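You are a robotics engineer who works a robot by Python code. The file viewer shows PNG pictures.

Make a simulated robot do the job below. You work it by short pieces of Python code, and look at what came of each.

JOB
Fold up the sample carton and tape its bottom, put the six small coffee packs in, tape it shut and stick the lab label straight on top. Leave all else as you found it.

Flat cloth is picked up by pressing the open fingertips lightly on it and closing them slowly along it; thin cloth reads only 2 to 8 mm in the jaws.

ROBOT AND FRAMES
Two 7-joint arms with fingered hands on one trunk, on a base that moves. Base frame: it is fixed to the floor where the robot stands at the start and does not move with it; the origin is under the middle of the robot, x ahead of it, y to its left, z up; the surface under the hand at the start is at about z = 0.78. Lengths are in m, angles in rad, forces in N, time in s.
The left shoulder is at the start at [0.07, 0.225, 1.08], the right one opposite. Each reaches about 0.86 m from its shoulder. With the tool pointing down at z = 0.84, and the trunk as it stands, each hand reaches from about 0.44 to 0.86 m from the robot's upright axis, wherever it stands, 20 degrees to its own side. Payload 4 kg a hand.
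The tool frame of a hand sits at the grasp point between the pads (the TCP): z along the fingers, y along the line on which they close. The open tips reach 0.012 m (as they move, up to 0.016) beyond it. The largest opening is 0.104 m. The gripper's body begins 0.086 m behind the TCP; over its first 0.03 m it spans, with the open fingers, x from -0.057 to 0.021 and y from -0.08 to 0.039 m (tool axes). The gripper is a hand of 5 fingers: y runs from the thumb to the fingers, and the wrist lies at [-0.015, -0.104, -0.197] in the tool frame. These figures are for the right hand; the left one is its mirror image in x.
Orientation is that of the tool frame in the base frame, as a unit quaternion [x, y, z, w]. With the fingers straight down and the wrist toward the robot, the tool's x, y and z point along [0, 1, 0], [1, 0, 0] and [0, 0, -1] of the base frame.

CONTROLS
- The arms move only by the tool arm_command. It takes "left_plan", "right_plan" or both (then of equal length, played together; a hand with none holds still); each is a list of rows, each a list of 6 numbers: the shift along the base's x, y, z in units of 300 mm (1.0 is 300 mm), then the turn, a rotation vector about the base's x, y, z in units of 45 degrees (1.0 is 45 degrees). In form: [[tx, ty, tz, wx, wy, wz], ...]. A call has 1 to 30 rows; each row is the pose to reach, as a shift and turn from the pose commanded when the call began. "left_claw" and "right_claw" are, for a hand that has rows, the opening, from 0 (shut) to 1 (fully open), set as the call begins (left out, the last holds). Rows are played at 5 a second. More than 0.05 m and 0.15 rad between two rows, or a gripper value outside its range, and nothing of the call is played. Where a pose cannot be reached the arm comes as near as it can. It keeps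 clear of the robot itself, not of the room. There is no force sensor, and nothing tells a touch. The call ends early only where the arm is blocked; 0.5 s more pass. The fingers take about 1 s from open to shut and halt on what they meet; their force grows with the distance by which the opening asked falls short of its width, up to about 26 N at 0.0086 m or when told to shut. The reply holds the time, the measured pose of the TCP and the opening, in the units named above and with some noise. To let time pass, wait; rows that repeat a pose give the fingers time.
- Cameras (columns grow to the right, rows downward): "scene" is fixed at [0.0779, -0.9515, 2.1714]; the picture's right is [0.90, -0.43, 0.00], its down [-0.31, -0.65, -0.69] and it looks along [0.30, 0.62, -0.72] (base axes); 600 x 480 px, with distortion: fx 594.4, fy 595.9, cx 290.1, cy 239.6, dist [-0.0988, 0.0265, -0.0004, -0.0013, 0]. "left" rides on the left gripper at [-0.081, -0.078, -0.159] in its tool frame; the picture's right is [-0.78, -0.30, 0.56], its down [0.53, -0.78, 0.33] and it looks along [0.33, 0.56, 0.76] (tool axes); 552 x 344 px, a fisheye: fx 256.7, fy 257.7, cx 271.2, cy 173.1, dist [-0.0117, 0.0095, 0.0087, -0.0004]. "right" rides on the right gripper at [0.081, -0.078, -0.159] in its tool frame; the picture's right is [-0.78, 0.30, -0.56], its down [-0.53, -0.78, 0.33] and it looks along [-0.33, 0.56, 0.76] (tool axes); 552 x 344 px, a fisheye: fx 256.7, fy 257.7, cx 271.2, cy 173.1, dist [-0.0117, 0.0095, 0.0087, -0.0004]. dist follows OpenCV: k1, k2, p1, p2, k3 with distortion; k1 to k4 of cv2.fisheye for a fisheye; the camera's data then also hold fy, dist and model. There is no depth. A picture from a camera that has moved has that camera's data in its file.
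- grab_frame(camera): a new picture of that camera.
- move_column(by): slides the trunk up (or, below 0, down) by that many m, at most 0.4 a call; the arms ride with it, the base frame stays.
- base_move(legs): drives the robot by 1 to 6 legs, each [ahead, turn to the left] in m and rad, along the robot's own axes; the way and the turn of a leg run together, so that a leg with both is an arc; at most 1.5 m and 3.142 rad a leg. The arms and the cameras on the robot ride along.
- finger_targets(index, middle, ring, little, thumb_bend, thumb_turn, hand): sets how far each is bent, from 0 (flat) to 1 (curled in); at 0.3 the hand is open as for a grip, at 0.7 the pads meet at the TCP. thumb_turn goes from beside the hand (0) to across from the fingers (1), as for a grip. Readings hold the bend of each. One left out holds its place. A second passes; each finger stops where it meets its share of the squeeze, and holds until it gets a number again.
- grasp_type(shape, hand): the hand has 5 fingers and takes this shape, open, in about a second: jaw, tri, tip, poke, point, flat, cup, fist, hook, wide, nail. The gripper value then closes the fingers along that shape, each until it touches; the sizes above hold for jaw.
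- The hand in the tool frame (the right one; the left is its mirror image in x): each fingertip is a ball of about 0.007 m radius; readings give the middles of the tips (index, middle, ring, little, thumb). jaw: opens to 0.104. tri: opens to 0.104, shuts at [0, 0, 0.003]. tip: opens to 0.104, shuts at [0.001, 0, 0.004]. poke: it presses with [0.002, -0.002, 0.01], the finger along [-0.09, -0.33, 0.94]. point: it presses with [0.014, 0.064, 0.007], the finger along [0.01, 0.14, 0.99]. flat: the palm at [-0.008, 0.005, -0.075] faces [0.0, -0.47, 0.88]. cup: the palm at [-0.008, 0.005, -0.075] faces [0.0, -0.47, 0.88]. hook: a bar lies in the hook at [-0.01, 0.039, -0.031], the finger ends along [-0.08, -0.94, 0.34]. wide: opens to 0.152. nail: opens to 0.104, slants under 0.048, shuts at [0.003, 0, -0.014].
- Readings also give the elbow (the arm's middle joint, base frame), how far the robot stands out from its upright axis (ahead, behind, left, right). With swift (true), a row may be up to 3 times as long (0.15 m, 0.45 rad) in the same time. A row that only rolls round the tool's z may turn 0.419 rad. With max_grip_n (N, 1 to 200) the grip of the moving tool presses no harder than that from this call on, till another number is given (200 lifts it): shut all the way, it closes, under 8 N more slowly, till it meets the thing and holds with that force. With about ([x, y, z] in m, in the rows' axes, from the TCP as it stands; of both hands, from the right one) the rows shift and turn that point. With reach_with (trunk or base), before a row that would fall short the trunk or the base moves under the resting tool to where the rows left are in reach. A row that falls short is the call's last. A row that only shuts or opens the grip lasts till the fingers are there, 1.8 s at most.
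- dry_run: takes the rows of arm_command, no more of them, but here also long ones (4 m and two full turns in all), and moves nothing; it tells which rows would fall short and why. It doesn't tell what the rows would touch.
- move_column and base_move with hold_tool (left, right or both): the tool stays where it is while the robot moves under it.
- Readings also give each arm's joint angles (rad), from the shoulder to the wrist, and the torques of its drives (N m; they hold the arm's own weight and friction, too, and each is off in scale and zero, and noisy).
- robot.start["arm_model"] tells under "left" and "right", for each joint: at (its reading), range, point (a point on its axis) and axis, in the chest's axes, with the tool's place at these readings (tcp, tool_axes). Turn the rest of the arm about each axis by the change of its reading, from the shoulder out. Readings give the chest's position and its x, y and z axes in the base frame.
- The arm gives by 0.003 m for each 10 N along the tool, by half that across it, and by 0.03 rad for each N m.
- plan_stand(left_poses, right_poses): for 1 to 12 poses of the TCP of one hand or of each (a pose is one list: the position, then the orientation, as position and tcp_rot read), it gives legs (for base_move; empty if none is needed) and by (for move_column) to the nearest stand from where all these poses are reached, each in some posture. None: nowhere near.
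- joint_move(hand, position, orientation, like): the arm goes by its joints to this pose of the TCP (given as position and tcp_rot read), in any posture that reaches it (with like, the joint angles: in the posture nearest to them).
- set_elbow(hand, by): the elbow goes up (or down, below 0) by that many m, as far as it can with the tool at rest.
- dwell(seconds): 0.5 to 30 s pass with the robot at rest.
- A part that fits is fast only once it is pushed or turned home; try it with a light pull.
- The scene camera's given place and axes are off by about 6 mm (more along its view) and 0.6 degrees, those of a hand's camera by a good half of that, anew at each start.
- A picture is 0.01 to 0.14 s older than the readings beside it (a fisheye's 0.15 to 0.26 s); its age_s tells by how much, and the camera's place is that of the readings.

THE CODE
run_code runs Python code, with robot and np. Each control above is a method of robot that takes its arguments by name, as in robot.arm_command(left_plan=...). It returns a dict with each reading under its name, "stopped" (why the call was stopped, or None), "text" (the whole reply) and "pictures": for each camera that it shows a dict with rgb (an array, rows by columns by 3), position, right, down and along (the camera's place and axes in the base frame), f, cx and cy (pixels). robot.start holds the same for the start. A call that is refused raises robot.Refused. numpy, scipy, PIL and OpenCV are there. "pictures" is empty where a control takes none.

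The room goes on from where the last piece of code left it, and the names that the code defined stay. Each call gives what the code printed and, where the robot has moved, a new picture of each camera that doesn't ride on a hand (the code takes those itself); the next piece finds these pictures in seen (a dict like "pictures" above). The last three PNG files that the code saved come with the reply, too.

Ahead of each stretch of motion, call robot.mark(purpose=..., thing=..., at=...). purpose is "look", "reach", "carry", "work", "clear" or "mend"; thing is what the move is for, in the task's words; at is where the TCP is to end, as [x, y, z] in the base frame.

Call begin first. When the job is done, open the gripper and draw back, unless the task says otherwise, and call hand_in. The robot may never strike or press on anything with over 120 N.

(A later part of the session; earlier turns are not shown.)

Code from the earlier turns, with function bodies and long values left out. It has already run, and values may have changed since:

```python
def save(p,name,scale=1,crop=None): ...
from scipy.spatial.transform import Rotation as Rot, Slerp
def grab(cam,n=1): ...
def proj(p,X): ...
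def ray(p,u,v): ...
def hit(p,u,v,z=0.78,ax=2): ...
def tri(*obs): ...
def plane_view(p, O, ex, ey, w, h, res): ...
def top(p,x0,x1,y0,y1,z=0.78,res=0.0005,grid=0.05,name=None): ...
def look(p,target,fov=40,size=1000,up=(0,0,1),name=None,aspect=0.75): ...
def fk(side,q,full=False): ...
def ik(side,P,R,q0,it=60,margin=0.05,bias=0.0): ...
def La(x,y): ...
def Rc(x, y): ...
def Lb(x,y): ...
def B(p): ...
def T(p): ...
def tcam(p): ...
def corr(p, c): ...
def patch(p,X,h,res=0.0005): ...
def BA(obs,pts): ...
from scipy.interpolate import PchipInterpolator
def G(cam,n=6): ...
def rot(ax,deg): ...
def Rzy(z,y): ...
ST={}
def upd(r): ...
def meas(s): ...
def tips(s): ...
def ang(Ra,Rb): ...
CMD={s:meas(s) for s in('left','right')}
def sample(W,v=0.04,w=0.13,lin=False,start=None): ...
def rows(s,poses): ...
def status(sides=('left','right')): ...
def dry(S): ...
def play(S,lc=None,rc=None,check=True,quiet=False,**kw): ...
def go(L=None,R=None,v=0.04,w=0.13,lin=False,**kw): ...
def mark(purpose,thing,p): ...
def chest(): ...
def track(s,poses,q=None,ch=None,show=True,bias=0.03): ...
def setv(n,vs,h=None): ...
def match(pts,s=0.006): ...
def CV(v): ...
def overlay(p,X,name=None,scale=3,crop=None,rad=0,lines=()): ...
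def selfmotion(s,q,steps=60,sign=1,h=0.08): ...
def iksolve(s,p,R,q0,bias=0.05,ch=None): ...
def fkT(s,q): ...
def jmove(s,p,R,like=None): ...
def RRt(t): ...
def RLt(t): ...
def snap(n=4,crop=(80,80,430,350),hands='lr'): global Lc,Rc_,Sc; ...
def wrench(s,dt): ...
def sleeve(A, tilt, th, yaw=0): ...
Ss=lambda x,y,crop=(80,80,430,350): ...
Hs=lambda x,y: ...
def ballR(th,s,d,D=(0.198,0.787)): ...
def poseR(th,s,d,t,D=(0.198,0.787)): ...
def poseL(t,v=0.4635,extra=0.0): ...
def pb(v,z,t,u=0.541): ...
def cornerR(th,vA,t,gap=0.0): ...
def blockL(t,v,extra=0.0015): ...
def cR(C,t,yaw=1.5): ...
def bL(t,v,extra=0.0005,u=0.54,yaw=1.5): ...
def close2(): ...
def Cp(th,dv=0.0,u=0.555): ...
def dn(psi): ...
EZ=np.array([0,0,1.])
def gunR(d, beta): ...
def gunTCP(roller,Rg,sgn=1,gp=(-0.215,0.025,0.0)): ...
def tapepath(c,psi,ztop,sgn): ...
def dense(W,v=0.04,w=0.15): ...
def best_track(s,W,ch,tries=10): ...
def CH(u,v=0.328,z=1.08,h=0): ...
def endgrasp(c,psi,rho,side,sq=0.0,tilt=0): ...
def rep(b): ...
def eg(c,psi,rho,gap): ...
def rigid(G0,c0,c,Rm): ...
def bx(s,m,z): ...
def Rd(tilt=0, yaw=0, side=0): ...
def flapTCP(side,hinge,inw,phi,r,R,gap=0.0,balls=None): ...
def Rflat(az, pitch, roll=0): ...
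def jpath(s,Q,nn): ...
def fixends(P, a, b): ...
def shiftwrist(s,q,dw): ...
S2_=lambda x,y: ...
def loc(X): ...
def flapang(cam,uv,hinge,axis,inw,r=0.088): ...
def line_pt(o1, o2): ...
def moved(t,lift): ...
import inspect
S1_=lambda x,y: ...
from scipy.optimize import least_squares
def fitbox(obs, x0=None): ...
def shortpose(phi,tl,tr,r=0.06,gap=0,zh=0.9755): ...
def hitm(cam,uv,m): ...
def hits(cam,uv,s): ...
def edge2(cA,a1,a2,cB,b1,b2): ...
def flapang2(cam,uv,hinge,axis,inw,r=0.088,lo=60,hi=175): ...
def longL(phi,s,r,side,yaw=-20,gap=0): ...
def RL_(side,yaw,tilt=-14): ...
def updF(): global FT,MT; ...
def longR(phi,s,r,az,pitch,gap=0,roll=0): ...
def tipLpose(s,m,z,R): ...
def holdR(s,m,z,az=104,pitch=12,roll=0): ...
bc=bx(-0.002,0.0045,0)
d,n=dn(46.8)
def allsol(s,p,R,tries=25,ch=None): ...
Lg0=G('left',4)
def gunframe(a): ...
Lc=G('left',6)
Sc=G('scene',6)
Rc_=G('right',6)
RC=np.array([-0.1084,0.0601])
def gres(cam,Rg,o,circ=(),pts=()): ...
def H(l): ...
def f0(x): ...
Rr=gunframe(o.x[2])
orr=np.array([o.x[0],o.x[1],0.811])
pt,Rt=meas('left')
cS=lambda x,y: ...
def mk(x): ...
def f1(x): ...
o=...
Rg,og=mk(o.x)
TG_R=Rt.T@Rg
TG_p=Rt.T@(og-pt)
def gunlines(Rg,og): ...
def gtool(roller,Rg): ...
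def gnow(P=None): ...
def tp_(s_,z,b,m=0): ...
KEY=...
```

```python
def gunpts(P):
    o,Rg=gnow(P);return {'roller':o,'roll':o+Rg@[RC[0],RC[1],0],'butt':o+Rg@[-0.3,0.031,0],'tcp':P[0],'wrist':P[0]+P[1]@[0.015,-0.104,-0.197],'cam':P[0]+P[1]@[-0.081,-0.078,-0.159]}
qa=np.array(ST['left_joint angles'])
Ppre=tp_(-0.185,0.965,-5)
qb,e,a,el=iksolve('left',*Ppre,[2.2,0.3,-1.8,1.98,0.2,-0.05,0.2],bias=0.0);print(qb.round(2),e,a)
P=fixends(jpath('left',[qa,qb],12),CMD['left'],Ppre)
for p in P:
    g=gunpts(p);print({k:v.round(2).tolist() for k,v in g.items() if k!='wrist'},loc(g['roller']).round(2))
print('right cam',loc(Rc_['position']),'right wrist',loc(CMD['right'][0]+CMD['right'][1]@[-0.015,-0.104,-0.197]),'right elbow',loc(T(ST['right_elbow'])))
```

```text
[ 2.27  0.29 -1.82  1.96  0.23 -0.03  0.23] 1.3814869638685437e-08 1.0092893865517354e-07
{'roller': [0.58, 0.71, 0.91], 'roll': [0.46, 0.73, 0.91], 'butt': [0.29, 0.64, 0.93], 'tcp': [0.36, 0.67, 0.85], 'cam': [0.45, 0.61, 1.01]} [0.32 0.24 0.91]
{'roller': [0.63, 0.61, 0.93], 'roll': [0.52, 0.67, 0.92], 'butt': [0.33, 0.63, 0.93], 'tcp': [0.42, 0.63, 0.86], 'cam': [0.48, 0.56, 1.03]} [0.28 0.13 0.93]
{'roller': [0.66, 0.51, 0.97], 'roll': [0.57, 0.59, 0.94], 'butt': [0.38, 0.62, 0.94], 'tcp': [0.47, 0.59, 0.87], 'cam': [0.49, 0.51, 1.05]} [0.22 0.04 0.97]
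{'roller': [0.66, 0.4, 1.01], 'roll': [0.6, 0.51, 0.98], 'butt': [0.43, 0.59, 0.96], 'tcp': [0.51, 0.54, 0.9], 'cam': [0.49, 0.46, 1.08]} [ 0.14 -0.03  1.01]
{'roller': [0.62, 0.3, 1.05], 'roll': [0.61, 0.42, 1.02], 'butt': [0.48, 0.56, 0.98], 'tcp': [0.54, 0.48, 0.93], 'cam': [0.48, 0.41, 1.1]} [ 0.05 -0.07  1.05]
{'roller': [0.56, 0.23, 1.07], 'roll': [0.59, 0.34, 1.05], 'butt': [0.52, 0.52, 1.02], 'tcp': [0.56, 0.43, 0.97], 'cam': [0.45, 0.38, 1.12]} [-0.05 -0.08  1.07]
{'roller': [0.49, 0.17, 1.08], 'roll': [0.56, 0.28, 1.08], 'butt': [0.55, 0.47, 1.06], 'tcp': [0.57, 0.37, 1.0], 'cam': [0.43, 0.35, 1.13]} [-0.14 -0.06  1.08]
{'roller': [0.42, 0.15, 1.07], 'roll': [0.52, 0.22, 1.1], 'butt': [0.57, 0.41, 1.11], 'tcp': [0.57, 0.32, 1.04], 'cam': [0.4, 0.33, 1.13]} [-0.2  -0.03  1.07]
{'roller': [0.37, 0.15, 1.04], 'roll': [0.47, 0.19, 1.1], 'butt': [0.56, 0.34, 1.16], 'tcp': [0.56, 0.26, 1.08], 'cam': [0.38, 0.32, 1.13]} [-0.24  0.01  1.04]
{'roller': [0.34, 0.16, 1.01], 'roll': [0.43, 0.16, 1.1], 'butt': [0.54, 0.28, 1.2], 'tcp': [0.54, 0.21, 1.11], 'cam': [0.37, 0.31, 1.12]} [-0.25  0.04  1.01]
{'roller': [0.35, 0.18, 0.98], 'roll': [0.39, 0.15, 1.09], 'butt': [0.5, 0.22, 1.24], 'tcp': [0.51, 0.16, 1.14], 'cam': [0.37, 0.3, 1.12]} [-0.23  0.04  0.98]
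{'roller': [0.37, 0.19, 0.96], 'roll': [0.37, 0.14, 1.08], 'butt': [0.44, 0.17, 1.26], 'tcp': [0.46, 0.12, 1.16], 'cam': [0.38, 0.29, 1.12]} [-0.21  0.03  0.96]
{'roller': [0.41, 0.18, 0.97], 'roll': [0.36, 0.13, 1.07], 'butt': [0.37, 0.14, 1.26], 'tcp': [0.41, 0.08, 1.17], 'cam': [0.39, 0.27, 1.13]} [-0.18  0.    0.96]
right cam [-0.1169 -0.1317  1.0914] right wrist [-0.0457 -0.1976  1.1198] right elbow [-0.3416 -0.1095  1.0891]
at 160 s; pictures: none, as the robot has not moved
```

```python
R0=CMD['left'][1];Ppre=tp_(-0.168,0.955,0);R9=Ppre[1]
print('total turn',np.degrees(ang(R0,R9)),Rot.from_matrix(R9@R0.T).as_rotvec().round(2))
sl=Slerp([0,1],Rot.from_matrix([R0,R9]))
W=[(np.array([0.42,0.655,0.93]),sl(0.12).as_matrix()),(np.array([0.47,0.60,1.05]),sl(0.38).as_matrix()),(np.array([0.48,0.50,1.17]),sl(0.68).as_matrix()),(np.array([0.46,0.36,1.235]),sl(0.92).as_matrix()),tp_(-0.13,1.04,0,0.07),tp_(-0.168,1.01,0,0.003)]
S=sample({'left':W},0.04,0.13);print(len(S['left']),dry(S)[:400])
r=track('left',S['left'])
for p in S['left'][::2]:
    g=gunpts(p);print({k:v.round(2).tolist() for k,v in g.items() if k in('roller','roll','butt','cam')},loc(g['roller']).round(2))
```

```text
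total turn 129.41987710148993 [-1.62  0.52  1.48]
23 left hand would fall short: row 11, 12, 13, 14, 15, 16, 17, 18, 19, 20, 21, 22, 23 (row 11: joint 5, 7 at its end (1 is at the shoulder); short by 0.004 m and 0.017 rad; another posture of the arm reaches the last pose; with reach_with the robot looks for a place from which the rows are in reach)
left fingertips at the last pose, as now bent (base frame): [[0.376, 0.233, 1.222], [0.381, 0.239, 1.2
left 0 [ 2.09  1.25 -2.16  2.32  1.51 -1.96  2.85] 0.0 0.0 [0.25 0.84 1.14]
left 3 [ 2.29  1.13 -2.13  1.95  1.94 -1.96  2.78] 0.0 0.0 [0.26 0.83 1.19]
left 6 [ 2.36  1.04 -2.11  1.66  2.31 -1.96  2.86] 0.0 0.0 [0.27 0.81 1.21]
left 9 [ 2.59  0.94 -2.38  1.54  2.76 -1.81  2.95] 0.0 0.0 [0.25 0.79 1.26]
left 13 [ 2.18  1.1  -1.83  1.63  2.76 -1.47  2.95] 0.069 0.43 [0.28 0.82 1.18]
left 16 [ 1.76  1.08 -1.43  1.98  2.76 -0.79  2.95] 0.074 0.66 [0.31 0.81 1.13]
left 19 [ 1.34  0.71 -1.24  2.25  2.76  0.    2.95] 0.081 0.61 [0.38 0.72 1.04]
left 22 [ 1.36  0.36 -1.32  2.01  2.76  0.11  2.95] 0.061 0.55 [0.43 0.62 1.03]
 worst 0.0855 0.703
{'roller': [0.61, 0.72, 0.94], 'roll': [0.48, 0.73, 0.94], 'butt': [0.32, 0.64, 0.97], 'cam': [0.49, 0.62, 1.05]} [0.34 0.23 0.94]
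{'roller': [0.64, 0.74, 0.97], 'roll': [0.51, 0.74, 0.98], 'butt': [0.37, 0.62, 1.04], 'cam': [0.54, 0.64, 1.11]} [0.38 0.22 0.97]
{'roller': [0.64, 0.76, 1.0], 'roll': [0.52, 0.73, 1.01], 'butt': [0.4, 0.61, 1.1], 'cam': [0.57, 0.67, 1.15]} [0.39 0.22 1.  ]
{'roller': [0.63, 0.75, 1.01], 'roll': [0.52, 0.71, 1.04], 'butt': [0.42, 0.59, 1.15], 'cam': [0.58, 0.69, 1.18]} [0.39 0.23 1.01]
{'roller': [0.61, 0.74, 1.02], 'roll': [0.5, 0.68, 1.06], 'butt': [0.44, 0.57, 1.21], 'cam': [0.58, 0.7, 1.2]} [0.36 0.24 1.02]
{'roller': [0.58, 0.7, 1.03], 'roll': [0.49, 0.64, 1.09], 'butt': [0.44, 0.55, 1.25], 'cam': [0.56, 0.69, 1.22]} [0.31 0.23 1.03]
{'roller': [0.54, 0.64, 1.03], 'roll': [0.46, 0.57, 1.11], 'butt': [0.45, 0.51, 1.29], 'cam': [0.53, 0.66, 1.22]} [0.24 0.22 1.03]
{'roller': [0.49, 0.54, 1.04], 'roll': [0.43, 0.49, 1.13], 'butt': [0.44, 0.45, 1.32], 'cam': [0.49, 0.6, 1.22]} [0.14 0.19 1.04]
{'roller': [0.46, 0.44, 1.04], 'roll': [0.41, 0.39, 1.14], 'butt': [0.42, 0.39, 1.33], 'cam': [0.45, 0.53, 1.21]} [0.04 0.15 1.04]
{'roller': [0.42, 0.35, 1.04], 'roll': [0.38, 0.31, 1.15], 'butt': [0.39, 0.32, 1.34], 'cam': [0.42, 0.45, 1.21]} [-0.05  0.11  1.04]
{'roller': [0.4, 0.27, 1.04], 'roll': [0.36, 0.22, 1.15], 'butt': [0.38, 0.24, 1.34], 'cam': [0.39, 0.37, 1.2]} [-0.13  0.07  1.04]
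{'roller': [0.42, 0.19, 1.01], 'roll': [0.38, 0.15, 1.12], 'butt': [0.4, 0.17, 1.31], 'cam': [0.41, 0.3, 1.17]} [-0.17  0.    1.01]
at 160 s; pictures: scene
```

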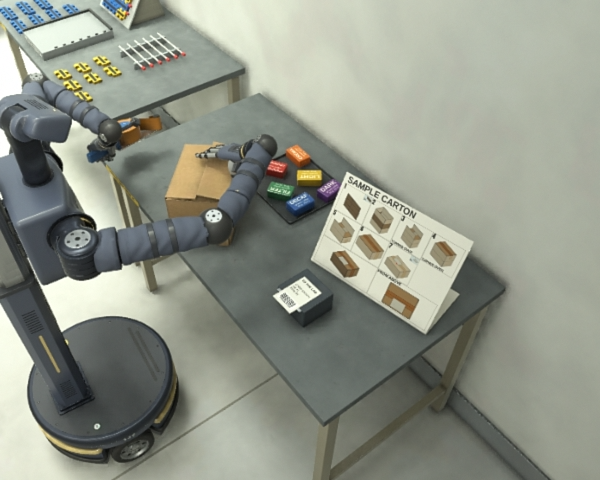

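```python
Ptop=tp_(-0.168,1.01,0)
qb,e,a,el=iksolve('left',*Ptop,[2.2,0.3,-1.8,1.98,0.2,-0.05,0.2],bias=0.0);print(qb.round(2))
P=fixends(jpath('left',[qa,qb],12),CMD['left'],Ptop)
off=PchipInterpolator([0,2,4,6,8,10,12],[[0,0,0],[0.0,0.05,0.05],[0,0.13,0.07],[-0.0,0.17,0.07],[0.0,0.16,0.05],[0.0,0.09,0.025],[0,0,0]])
W=[(p+off(i),R) for i,(p,R) in enumerate(P)][1:]
S=sample({'left':W},0.045,0.145);print(len(S['left']),dry(S)[:400])
r=track('left',S['left'])
for p in S['left'][::3]+S['left'][-1:]:
    g=gunpts(p);print({k:v.round(2).tolist() for k,v in g.items() if k in('roller','roll','butt','tcp')},loc(g['roller']).round(2),loc(g['roll']).round(2))
```

```text
[ 2.3   0.38 -1.81  1.89  0.27  0.12  0.26]
32 left hand would fall short: row 23, 24, 25, 26, 27, 28, 29, 30 (row 23: joint 3, 6 at its end (1 is at the shoulder); short by 0.033 m and 3.037 rad; another posture of the arm reaches the last pose; with reach_with the robot looks for a place from which the rows are in reach)
left fingertips at the last pose, as now bent (base frame): [[0.379, 0.231, 1.222], [0.384, 0.238, 1.239], [0.384, 0.241, 
left 0 [ 1.9   1.3  -2.02  2.43  1.28 -1.96  2.75] 0.0 0.0 [0.24 0.85 1.12]
left 4 [ 1.81  1.35 -1.65  2.31  1.17 -1.73  2.09] 0.0 0.0 [0.23 0.86 1.11]
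left 9 [ 1.7   1.39 -1.36  2.16  1.18 -1.31  1.34] 0.0 0.0 [0.22 0.86 1.11]
left 13 [ 1.64  1.33 -1.21  2.08  1.26 -1.04  0.83] 0.0 0.0 [0.24 0.85 1.11]
left 18 [ 1.65  1.18 -1.14  2.07  1.36 -0.78  0.26] 0.0 0.0 [0.28 0.83 1.11]
left 22 [ 1.66  0.99 -1.11  2.08  1.4  -0.65 -0.19] 0.0 0.0 [0.33 0.8  1.12]
left 27 [ 1.71  0.64 -1.15  2.02  1.43 -0.55 -0.78] 0.0 0.0 [0.4  0.71 1.14]
left 31 [ 1.74  0.34 -1.17  1.89  1.6  -0.56 -1.42] 0.0 0.0 [0.43 0.61 1.15]
 worst 0.0 0.0
{'roller': [0.61, 0.67, 0.94], 'roll': [0.49, 0.71, 0.93], 'butt': [0.31, 0.65, 0.94], 'tcp': [0.39, 0.66, 0.87]} [0.31 0.19 0.94] [0.26 0.3  0.93]
{'roller': [0.66, 0.57, 1.01], 'roll': [0.57, 0.65, 0.99], 'butt': [0.38, 0.66, 0.98], 'tcp': [0.46, 0.64, 0.92]} [0.27 0.09 1.01] [0.27 0.21 0.99]
{'roller': [0.66, 0.49, 1.09], 'roll': [0.61, 0.6, 1.05], 'butt': [0.44, 0.69, 1.02], 'tcp': [0.52, 0.63, 0.97]} [0.22 0.03 1.09] [0.26 0.14 1.05]
{'roller': [0.62, 0.43, 1.15], 'roll': [0.62, 0.55, 1.11], 'butt': [0.5, 0.69, 1.07], 'tcp': [0.56, 0.61, 1.02]} [0.14 0.02 1.15] [0.23 0.1  1.11]
{'roller': [0.55, 0.38, 1.18], 'roll': [0.6, 0.49, 1.16], 'butt': [0.55, 0.67, 1.11], 'tcp': [0.58, 0.57, 1.07]} [0.05 0.03 1.18] [0.17 0.08 1.16]
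{'roller': [0.47, 0.34, 1.18], 'roll': [0.55, 0.43, 1.19], 'butt': [0.58, 0.62, 1.16], 'tcp': [0.59, 0.52, 1.11]} [-0.03  0.07  1.18] [0.1  0.07 1.19]
{'roller': [0.41, 0.32, 1.15], 'roll': [0.51, 0.38, 1.2], 'butt': [0.59, 0.56, 1.21], 'tcp': [0.58, 0.46, 1.15]} [-0.09  0.1   1.15] [0.03 0.07 1.2 ]
{'roller': [0.37, 0.31, 1.11], 'roll': [0.46, 0.33, 1.19], 'butt': [0.57, 0.47, 1.25], 'tcp': [0.57, 0.39, 1.18]} [-0.12  0.12  1.11] [-0.04  0.07  1.19]
{'roller': [0.36, 0.28, 1.06], 'roll': [0.42, 0.27, 1.17], 'butt': [0.54, 0.38, 1.29], 'tcp': [0.54, 0.31, 1.2]} [-0.15  0.11  1.06] [-0.11  0.06  1.17]
{'roller': [0.37, 0.25, 1.03], 'roll': [0.4, 0.22, 1.15], 'butt': [0.48, 0.28, 1.31], 'tcp': [0.5, 0.22, 1.22]} [-0.16  0.08  1.03] [-0.16  0.04  1.15]
{'roller': [0.41, 0.21, 1.01], 'roll': [0.38, 0.17, 1.12], 'butt': [0.42, 0.2, 1.31], 'tcp': [0.46, 0.14, 1.22]} [-0.16  0.02  1.01] [-0.21  0.01  1.12]
{'roller': [0.42, 0.19, 1.01], 'roll': [0.38, 0.15, 1.12], 'butt': [0.4, 0.17, 1.31], 'tcp': [0.44, 0.11, 1.22]} [-0.17 -0.    1.01] [-0.23  0.    1.12]
at 160 s; pictures: scene
```

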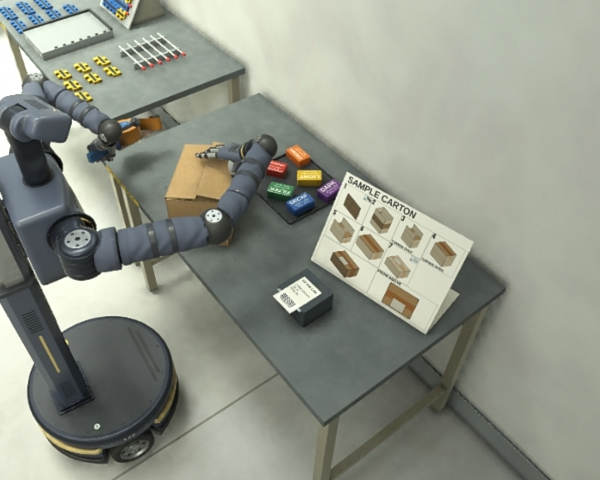

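```python
_rows=rows
def rows(s,P):
    r=np.array(_rows(s,P),float);prev=np.zeros(3)
    for i in range(len(r)):
        w=r[i,3:]*np.pi/4;a=np.linalg.norm(w)
        if a>1e-6:
            w2=w*(a-2*np.pi)/a
            if np.linalg.norm(w2-prev)<np.linalg.norm(w-prev): w=w2
        prev=w;r[i,3:]=w/(np.pi/4)
    return r.tolist()
S=sample({'left':W},0.045,0.145);print(len(S['left']),dry(S)[:300])
WT=[tp_(*a) for a in [(-0.145,0.935,0),(-0.145,0.98,0),(-0.125,0.992,8),(-0.05,0.992,15),(0.03,0.992,25),(0.13,0.992,40),(0.145,0.975,50),(0.145,0.935,58),(0.145,0.935,30)]]
print(robot.dry_run(left_plan=rows('left',S['left'][1::2]+WT))['text'][:400])
r=track('left',S['left'],show=False);r2=track('left',dense([S['left'][-1]]+WT),r[-1][0])
```

```text
32 every row is in reach
left fingertips at the last pose, as now bent (base frame): [[0.379, 0.231, 1.222], [0.384, 0.238, 1.239], [0.385, 0.241, 1.253], [0.386, 0.232, 1.262], [0.387, 0.197, 1.217]]
left hand would fall short: row 24 (row 24: the arm is stretched; short by 0.032 m and 0.07 rad; another posture of the arm reaches the last pose; with reach_with the robot looks for a place from which the rows are in reach)
left fingertips at the last pose, as now bent (base frame): [[0.602, 0.592, 1.135], [0.61, 0.605, 1.146], [0.614, 0.613, 1.156], [0.618, 0.609, 1.167], [0.61, 0.558, 1.144]]
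left 0 [ 1.73  0.34 -1.17  1.89  1.6  -0.56 -1.42] 0.0 0.0 [0.43 0.61 1.15]
left 3 [ 1.61  0.41 -1.2   1.96  1.56 -0.52 -1.5 ] 0.0 0.0 [0.43 0.63 1.11]
left 7 [ 1.4   0.46 -0.89  1.84  1.86 -0.68 -1.8 ] 0.0 0.0 [0.42 0.65 1.05]
left 10 [ 1.19  0.45 -0.57  1.65  2.02 -0.93 -2.03] 0.0 0.0 [0.41 0.65 1.  ]
left 14 [ 1.14  0.34 -0.2   1.17  2.1  -1.29 -2.21] 0.0 0.0 [0.41 0.63 0.98]
left 17 [ 1.29  0.29  0.01  0.61  2.06 -1.53 -2.35] 0.0 0.0 [0.43 0.61 1.02]
left 21 [ 1.33  0.26  0.23  0.28  1.88 -1.67 -2.52] 0.0 0.0 [0.43 0.61 1.04]
left 24 [ 1.18  0.21  0.14  0.87  1.79 -1.62 -2.38] 0.0 0.0 [0.42 0.59 0.99]
 worst 0.0074 0.026
at 160 s; pictures: scene
```

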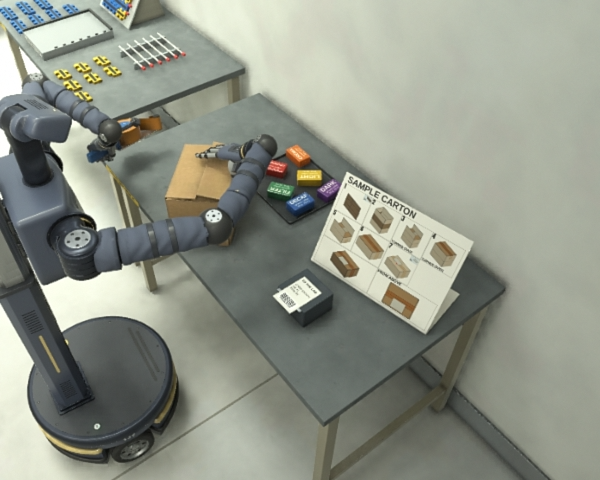

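```python
mark('carry','tape gun',S['left'][-1][0])
play(S)
print(ST['left_bend'],loc(gnow()[0]))
snap(crop=(60,20,330,290))
```

```text
left p [0.436  0.1091 1.2239] err mm [-3.2 -0.9  0.9] rot [-0.8 -0.   0.2] w 0.0214 q [ 1.98  0.4  -1.44  1.9   1.76 -0.3  -1.43] elb [0.41 0.63 1.22]
[0.92, 0.94, 0.93, 0.88, 0.83, 0.95] [-0.1731 -0.0002  1.0097]
at 167 s; pictures: scene, l.png, r.png, s.png
```

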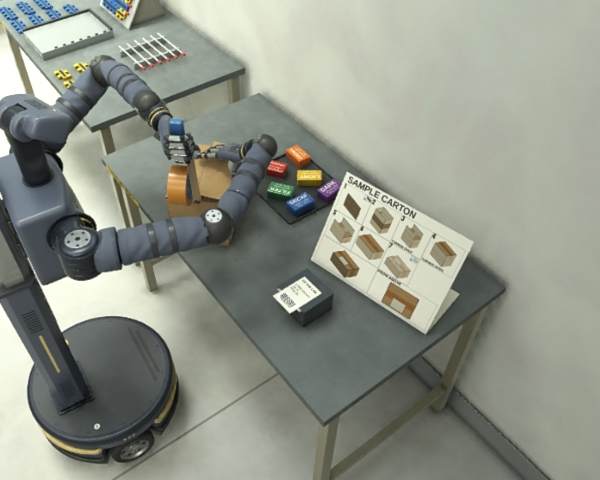

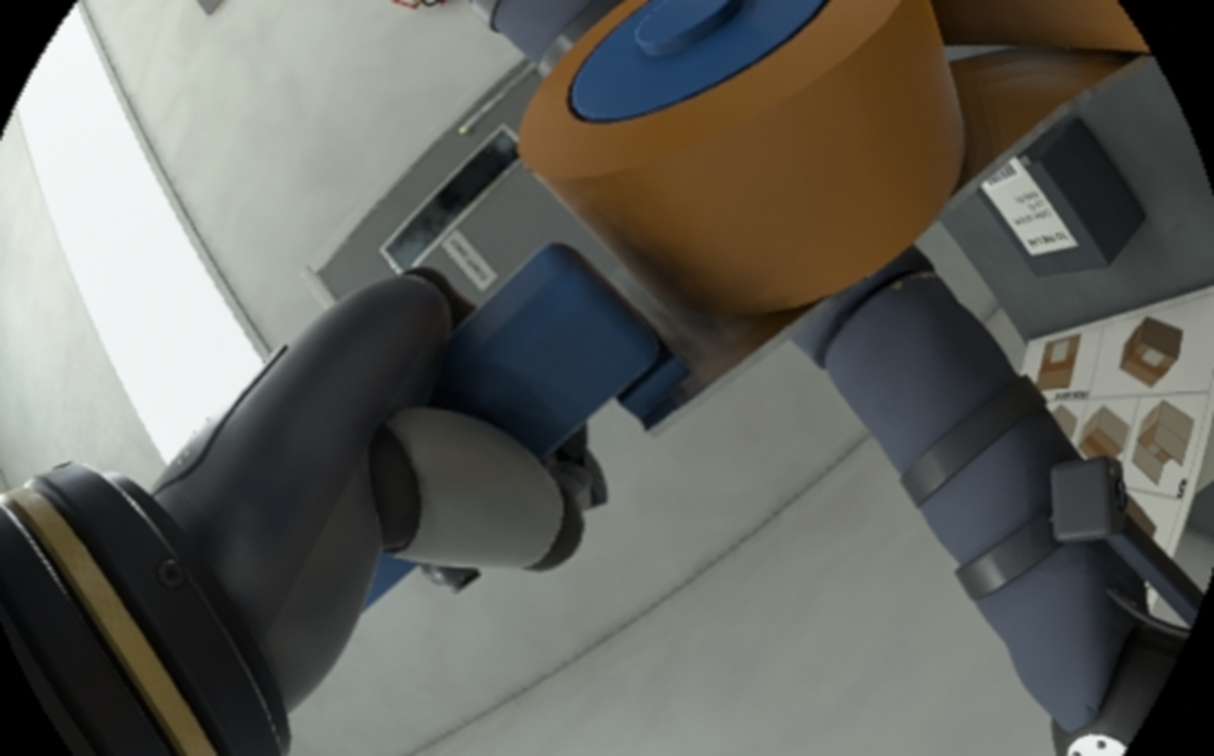

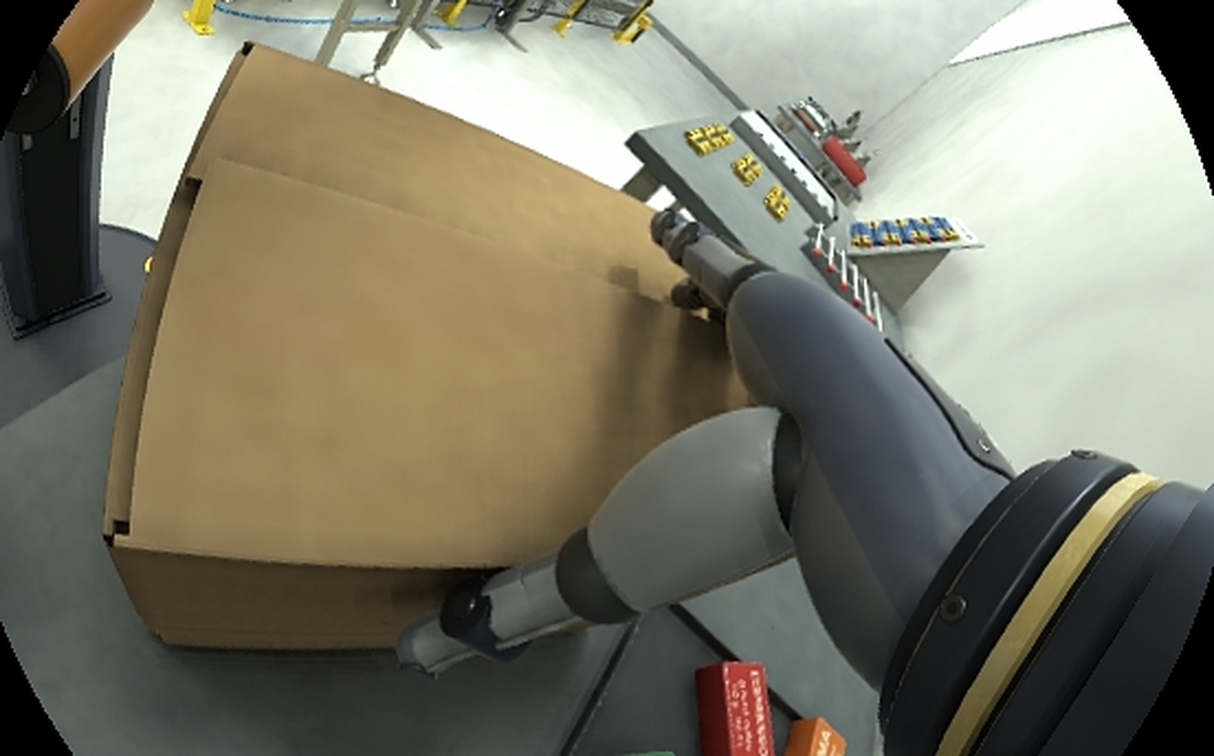

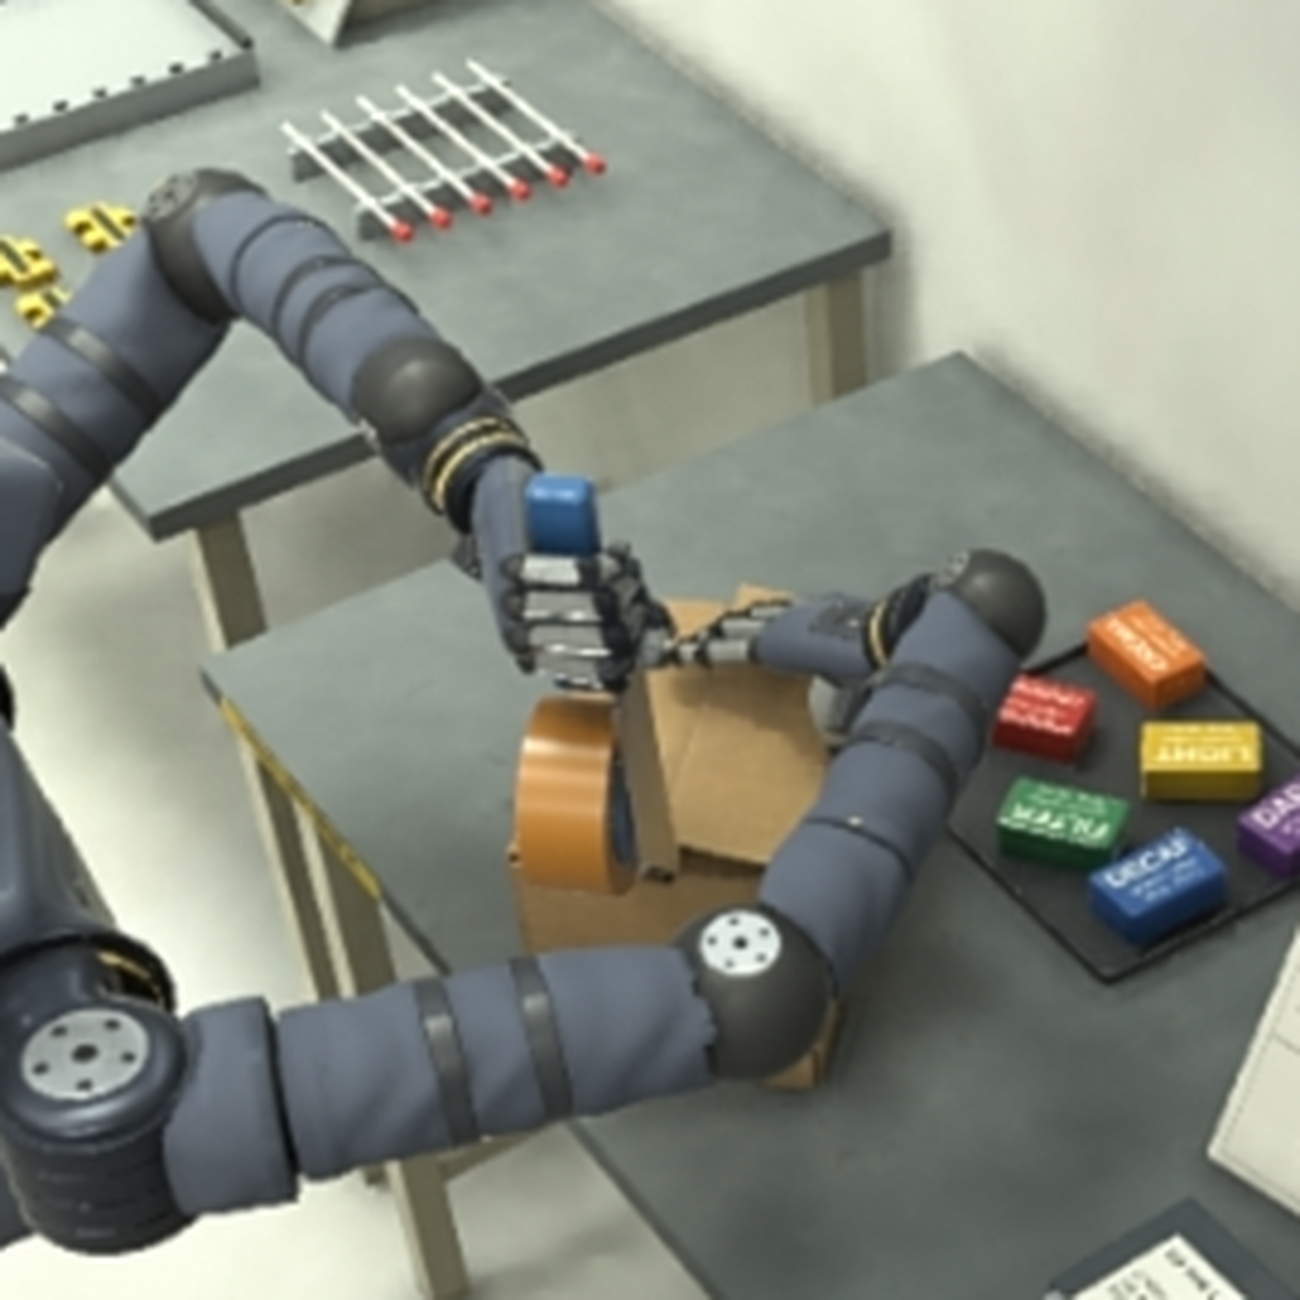

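```python
def boxlines(zt=0.978,zb=0.782):
    c=[(0.133,0.0925),(0.133,-0.0925),(-0.133,-0.0925),(-0.133,0.0925)];L=[]
    for i in range(4):
        a=c[i];b=c[(i+1)%4];L+=[(bx(*a,zt),bx(*b,zt)),(bx(*a,zt),bx(*a,zb)),(bx(*a,zb),bx(*b,zb))]
    return L+[(bx(-0.133,0,zt),bx(0.133,0,zt))]
pt,Rt=meas('left')
def f1(x):
    Rg,o=mk(x)
    return gres(Lc,Rg,o,[((RC,0.055,0.026),H([(517,147),(526,168),(560,178),(620,168),(700,141),(780,102),(850,52),(895,6),(543,96),(598,33),(628,2)])),((RC,0.038,0.026),H([(570,100),(579,117),(610,122),(680,107),(750,75),(800,37),(828,1),(600,47),(638,12)])),((RC,0.055,-0.022),H([(665,300),(720,313),(780,309),(840,288),(900,248),(945,203)]))],
      [((-0.1851,0.018,-0.029),Hs(653,436),1),((-0.0462,0.0043,-0.026),Hs(1055,112),0.5)])
o=least_squares(f1,np.r_[-0.2206,0.0064,-0.0616,0.1861,0.0509,-0.1977],x_scale=[.01,.01,.01,.1,.1,.1],loss='soft_l1',f_scale=0.002,jac='3-point');print(o.x.round(4),np.degrees(o.x[3:]).round(1),np.abs(o.fun).max())
Rg,og=mk(o.x);print(loc(og),(np.array([d,n,EZ])@Rg).round(3))
overlay(Rc_,[],'r.png',4,(0,0,330,320),lines=gunlines(Rg,og)+boxlines());overlay(Sc,[],'s.png',9,(150,110,280,260),lines=gunlines(Rg,og)+boxlines());
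```

```text
[-0.2237  0.0027 -0.0644  0.1831  0.0397 -0.1848] [ 10.5   2.3 -10.6] 0.001267362911553821
[-0.1684  0.0019  1.0076] [[ 0.004 -1.    -0.001]
 [ 0.    -0.001  1.   ]
 [-1.    -0.004  0.   ]]
at 167 s; pictures: r.png, s.png
```

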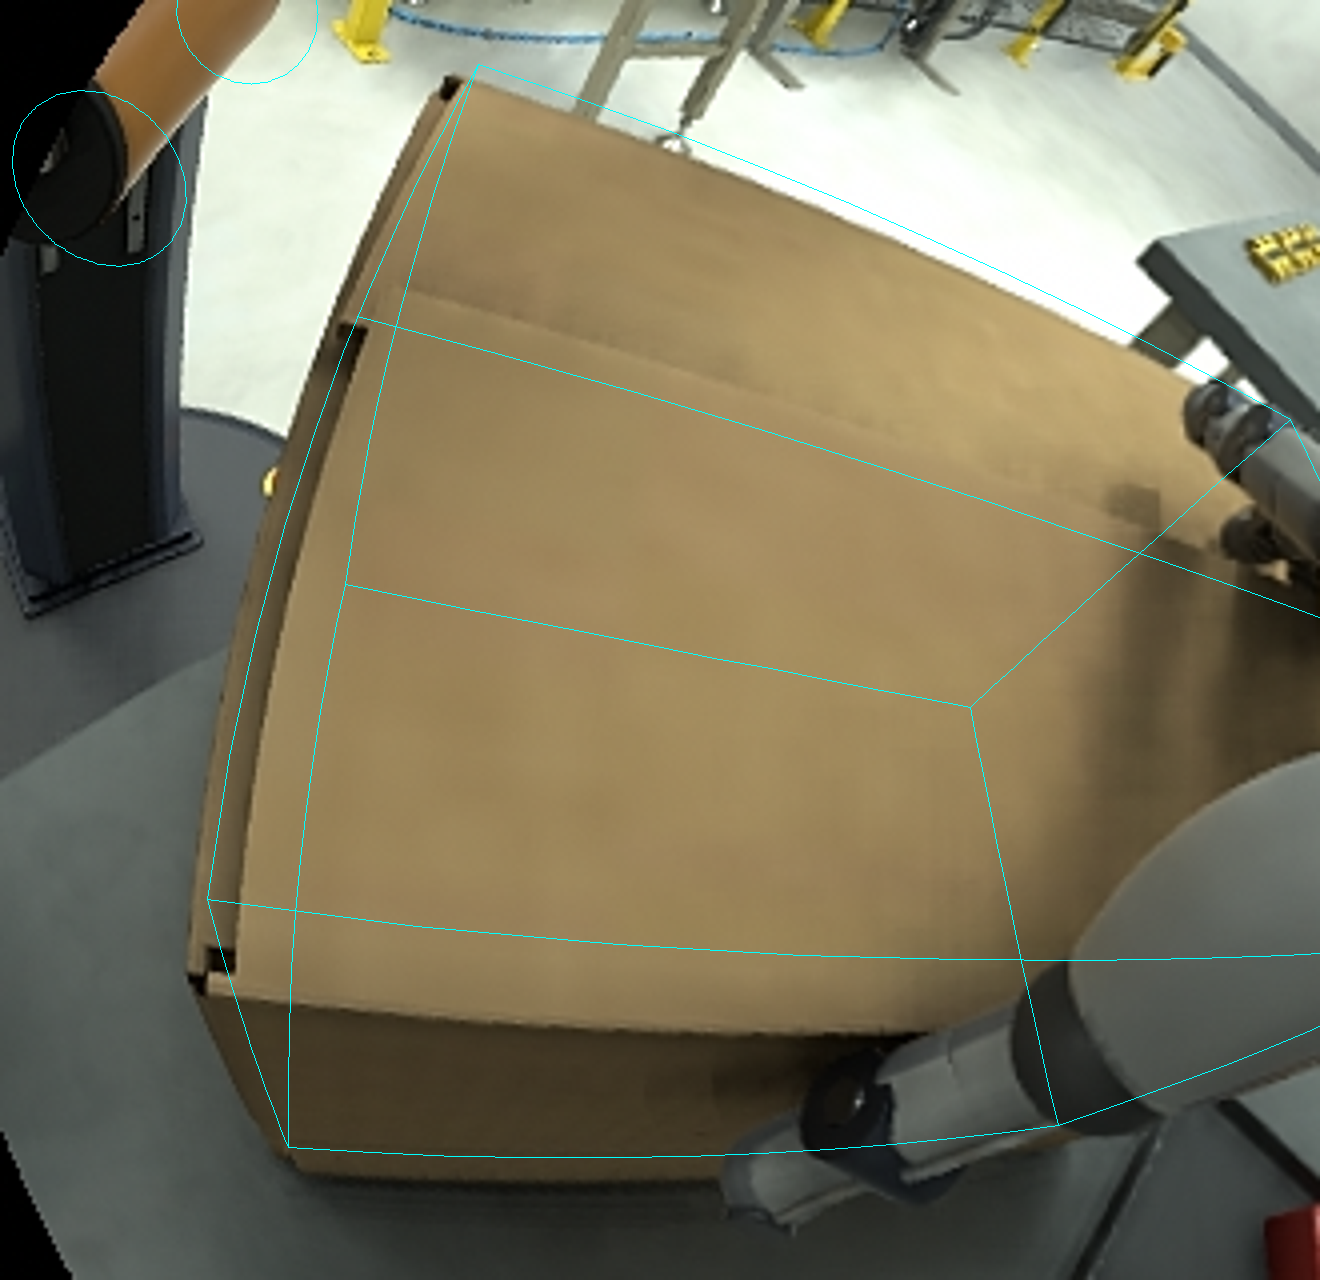

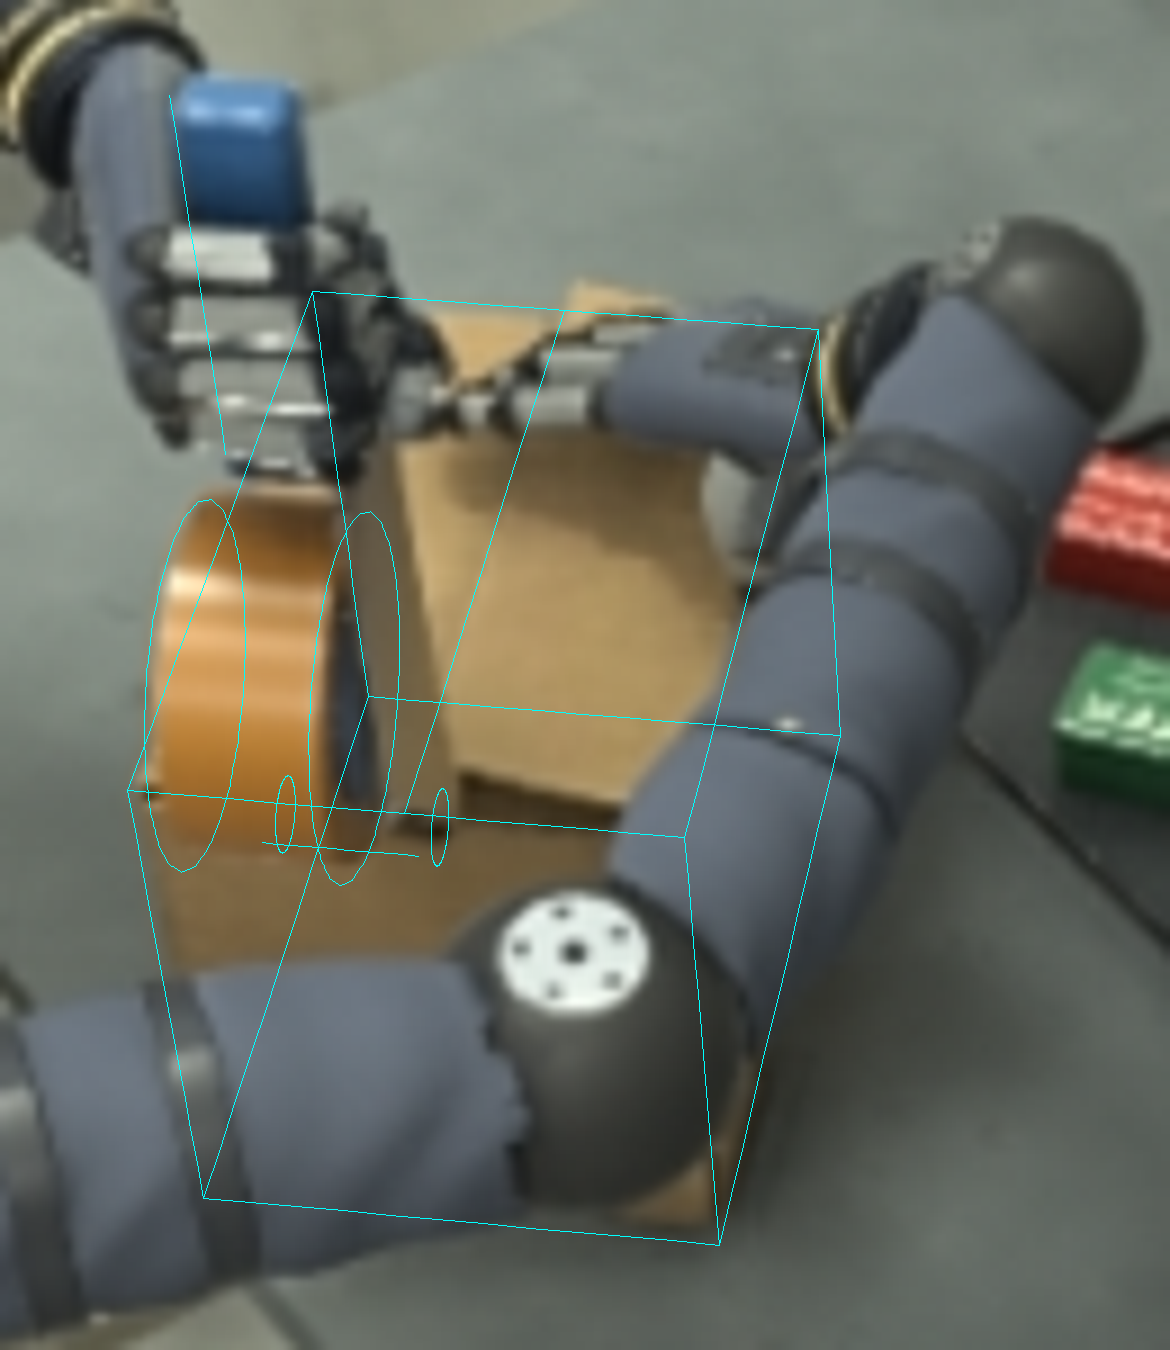

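```python
rz=lambda x,y:((x+.5)/4-.5,(y+.5)/4-.5)
sz=lambda x,y:((x+.5)/9-.5+150,(y+.5)/9-.5+110)
obs=[(Rc_,rz(190,985),(-0.133,-0.0925,0.1925),1),(Rc_,rz(287,1162),(-0.133,-0.0925,0.0),1),(Rc_,rz(445,85),(-0.133,0.0925,0.1925),1),(Sc,sz(146,797),(-0.133,0.0925,0.1925),0.6),(Sc,sz(705,1228),(-0.133,-0.0925,0),0.5),(Sc,sz(565,316),(0.129,0,0.196),0.4),(Rc_,rz(336,322),(-0.129,0.003,0.196),1),(Rc_,rz(1060,1150),(0.133,-0.0925,0),0.5)]
def resb(x):
    dd,nn=dn(x[2]);Rm=rot(dd,x[3]);r=[]
    for cam,uv,(s,m,z),w in obs:
        piv=np.array([x[0],x[1],0.782])-0.0925*nn
        X=piv+Rm@(s*dd+(m+0.0925)*nn+z*EZ)+x[4]*m*dd;ry=ray(cam,*uv);ry=ry/np.linalg.norm(ry);v=X-cam['position'];r+=list(w*(v-(v@ry)*ry))
    return np.array(r)
o2=least_squares(resb,[bc[0],bc[1],46.8,0,0]);print(o2.x.round(4),loc([o2.x[0],o2.x[1],0]),(np.linalg.norm(o2.fun.reshape(-1,3),axis=1)*1000).round(1))
print('near-left',tri((Rc_,*rz(445,85)),(Sc,*sz(146,797))),loc(tri((Rc_,*rz(445,85)),(Sc,*sz(146,797)))[0]))
print('R flap edge',[loc(hitm(Rc_,rz(*q),-0.008)) for q in [(385,283),(800,405),(1200,552)]])
print('L flap corner',loc(hitm(Rc_,rz(336,322),-0.002)),'wall top',[loc(hit(Rc_,*rz(*q),0.9745)) for q in [(190,960),(230,640),(330,335),(440,90)]])
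print('roller end seen',[loc(hitm(Rc_,rz(*q),-0.027)) for q in [(125,160),(85,88),(60,240)]])
print(loc(tips('right')),ST['right_bend'])
```

```text
[ 0.5388  0.3093 46.509   0.9631 -0.0302] [-0.0035 -0.0048  0.    ] [1.1 0.9 2.9 1.5 5.6 2.7 3.1 2.1]
near-left (array([0.3823, 0.2733, 0.9767]), [0.002, 0.002]) [-0.1368  0.0846  0.9767]
R flap edge [array([-0.129 , -0.008 ,  0.9921]), array([-0.0603, -0.008 ,  0.9923]), array([ 0.0337, -0.008 ,  0.9907])]
L flap corner [-0.136  -0.002   0.9776] wall top [array([-0.1347, -0.0983,  0.9745]), array([-0.1366, -0.0586,  0.9745]), array([-0.1366, -0.0017,  0.9745]), array([-0.1384,  0.0823,  0.9745])]
roller end seen [array([-0.1627, -0.027 ,  1.0152]), array([-0.1684, -0.027 ,  1.0231]), array([-0.1712, -0.027 ,  1.0018])]
[[ 0.0364  0.022   1.0028]
 [ 0.0623  0.0088  0.9839]
 [ 0.0729 -0.0025  0.9901]
 [ 0.0854 -0.0303  1.0034]
 [-0.0524 -0.1129  0.9449]] [0.0, 0.1, 0.08, 0.05, 0.22, 0.79]
at 167 s; pictures: none, as the robot has not moved
```

```python
bc=bx(-0.0035,-0.0075,0);d,n=dn(46.5)
xg=0.5*(o.x+np.r_[-0.2206,0.0064,-0.0616,0.1861,0.0509,-0.1977]);Rg,og=mk(xg);TG_R=Rt.T@Rg;TG_p=Rt.T@(og-pt)
print(loc(gnow()[0]),loc(gnow(CMD['left'])[0]))
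mark('work','tape on the bottom',tp_(-0.138,0.933,0)[0])
go(L=[tp_(-0.162,0.97,0),tp_(-0.155,0.935,0)],v=[0.025,0.018])
tq=np.array(ST['left_joint torques']);print(loc(gnow()[0]))
go(L=[tp_(-0.138,0.933,0)],v=0.005)
print(loc(gnow()[0]),wrench('left',np.array(ST['left_joint torques'])-tq)@np.array([d,n,EZ]).T)
snap(crop=(130,110,290,270))
```

```text
[-0.1673  0.0075  1.0087] [-0.1622  0.0077  1.0089]
left p [0.4479 0.111  1.1489] err mm [-1.7 -0.6 -0.9] rot [-0.   0.1  0.2] w 0.0214 q [ 1.88  0.42 -1.57  1.98  1.5  -0.18 -1.3 ] elb [0.42 0.64 1.19]
[-0.1574  0.0014  0.9341]
left p [0.4599 0.1234 1.147 ] err mm [-1.4 -0.5 -0.8] rot [-0.4  0.3  0.5] w 0.0214 q [ 1.79  0.46 -1.49  1.97  1.67 -0.24 -1.52] elb [0.42 0.65 1.16]
[-0.142   0.001   0.9317] [-0.1581 -1.1219  0.2755]
at 170 s; pictures: scene, l.png, r.png, s.png
```

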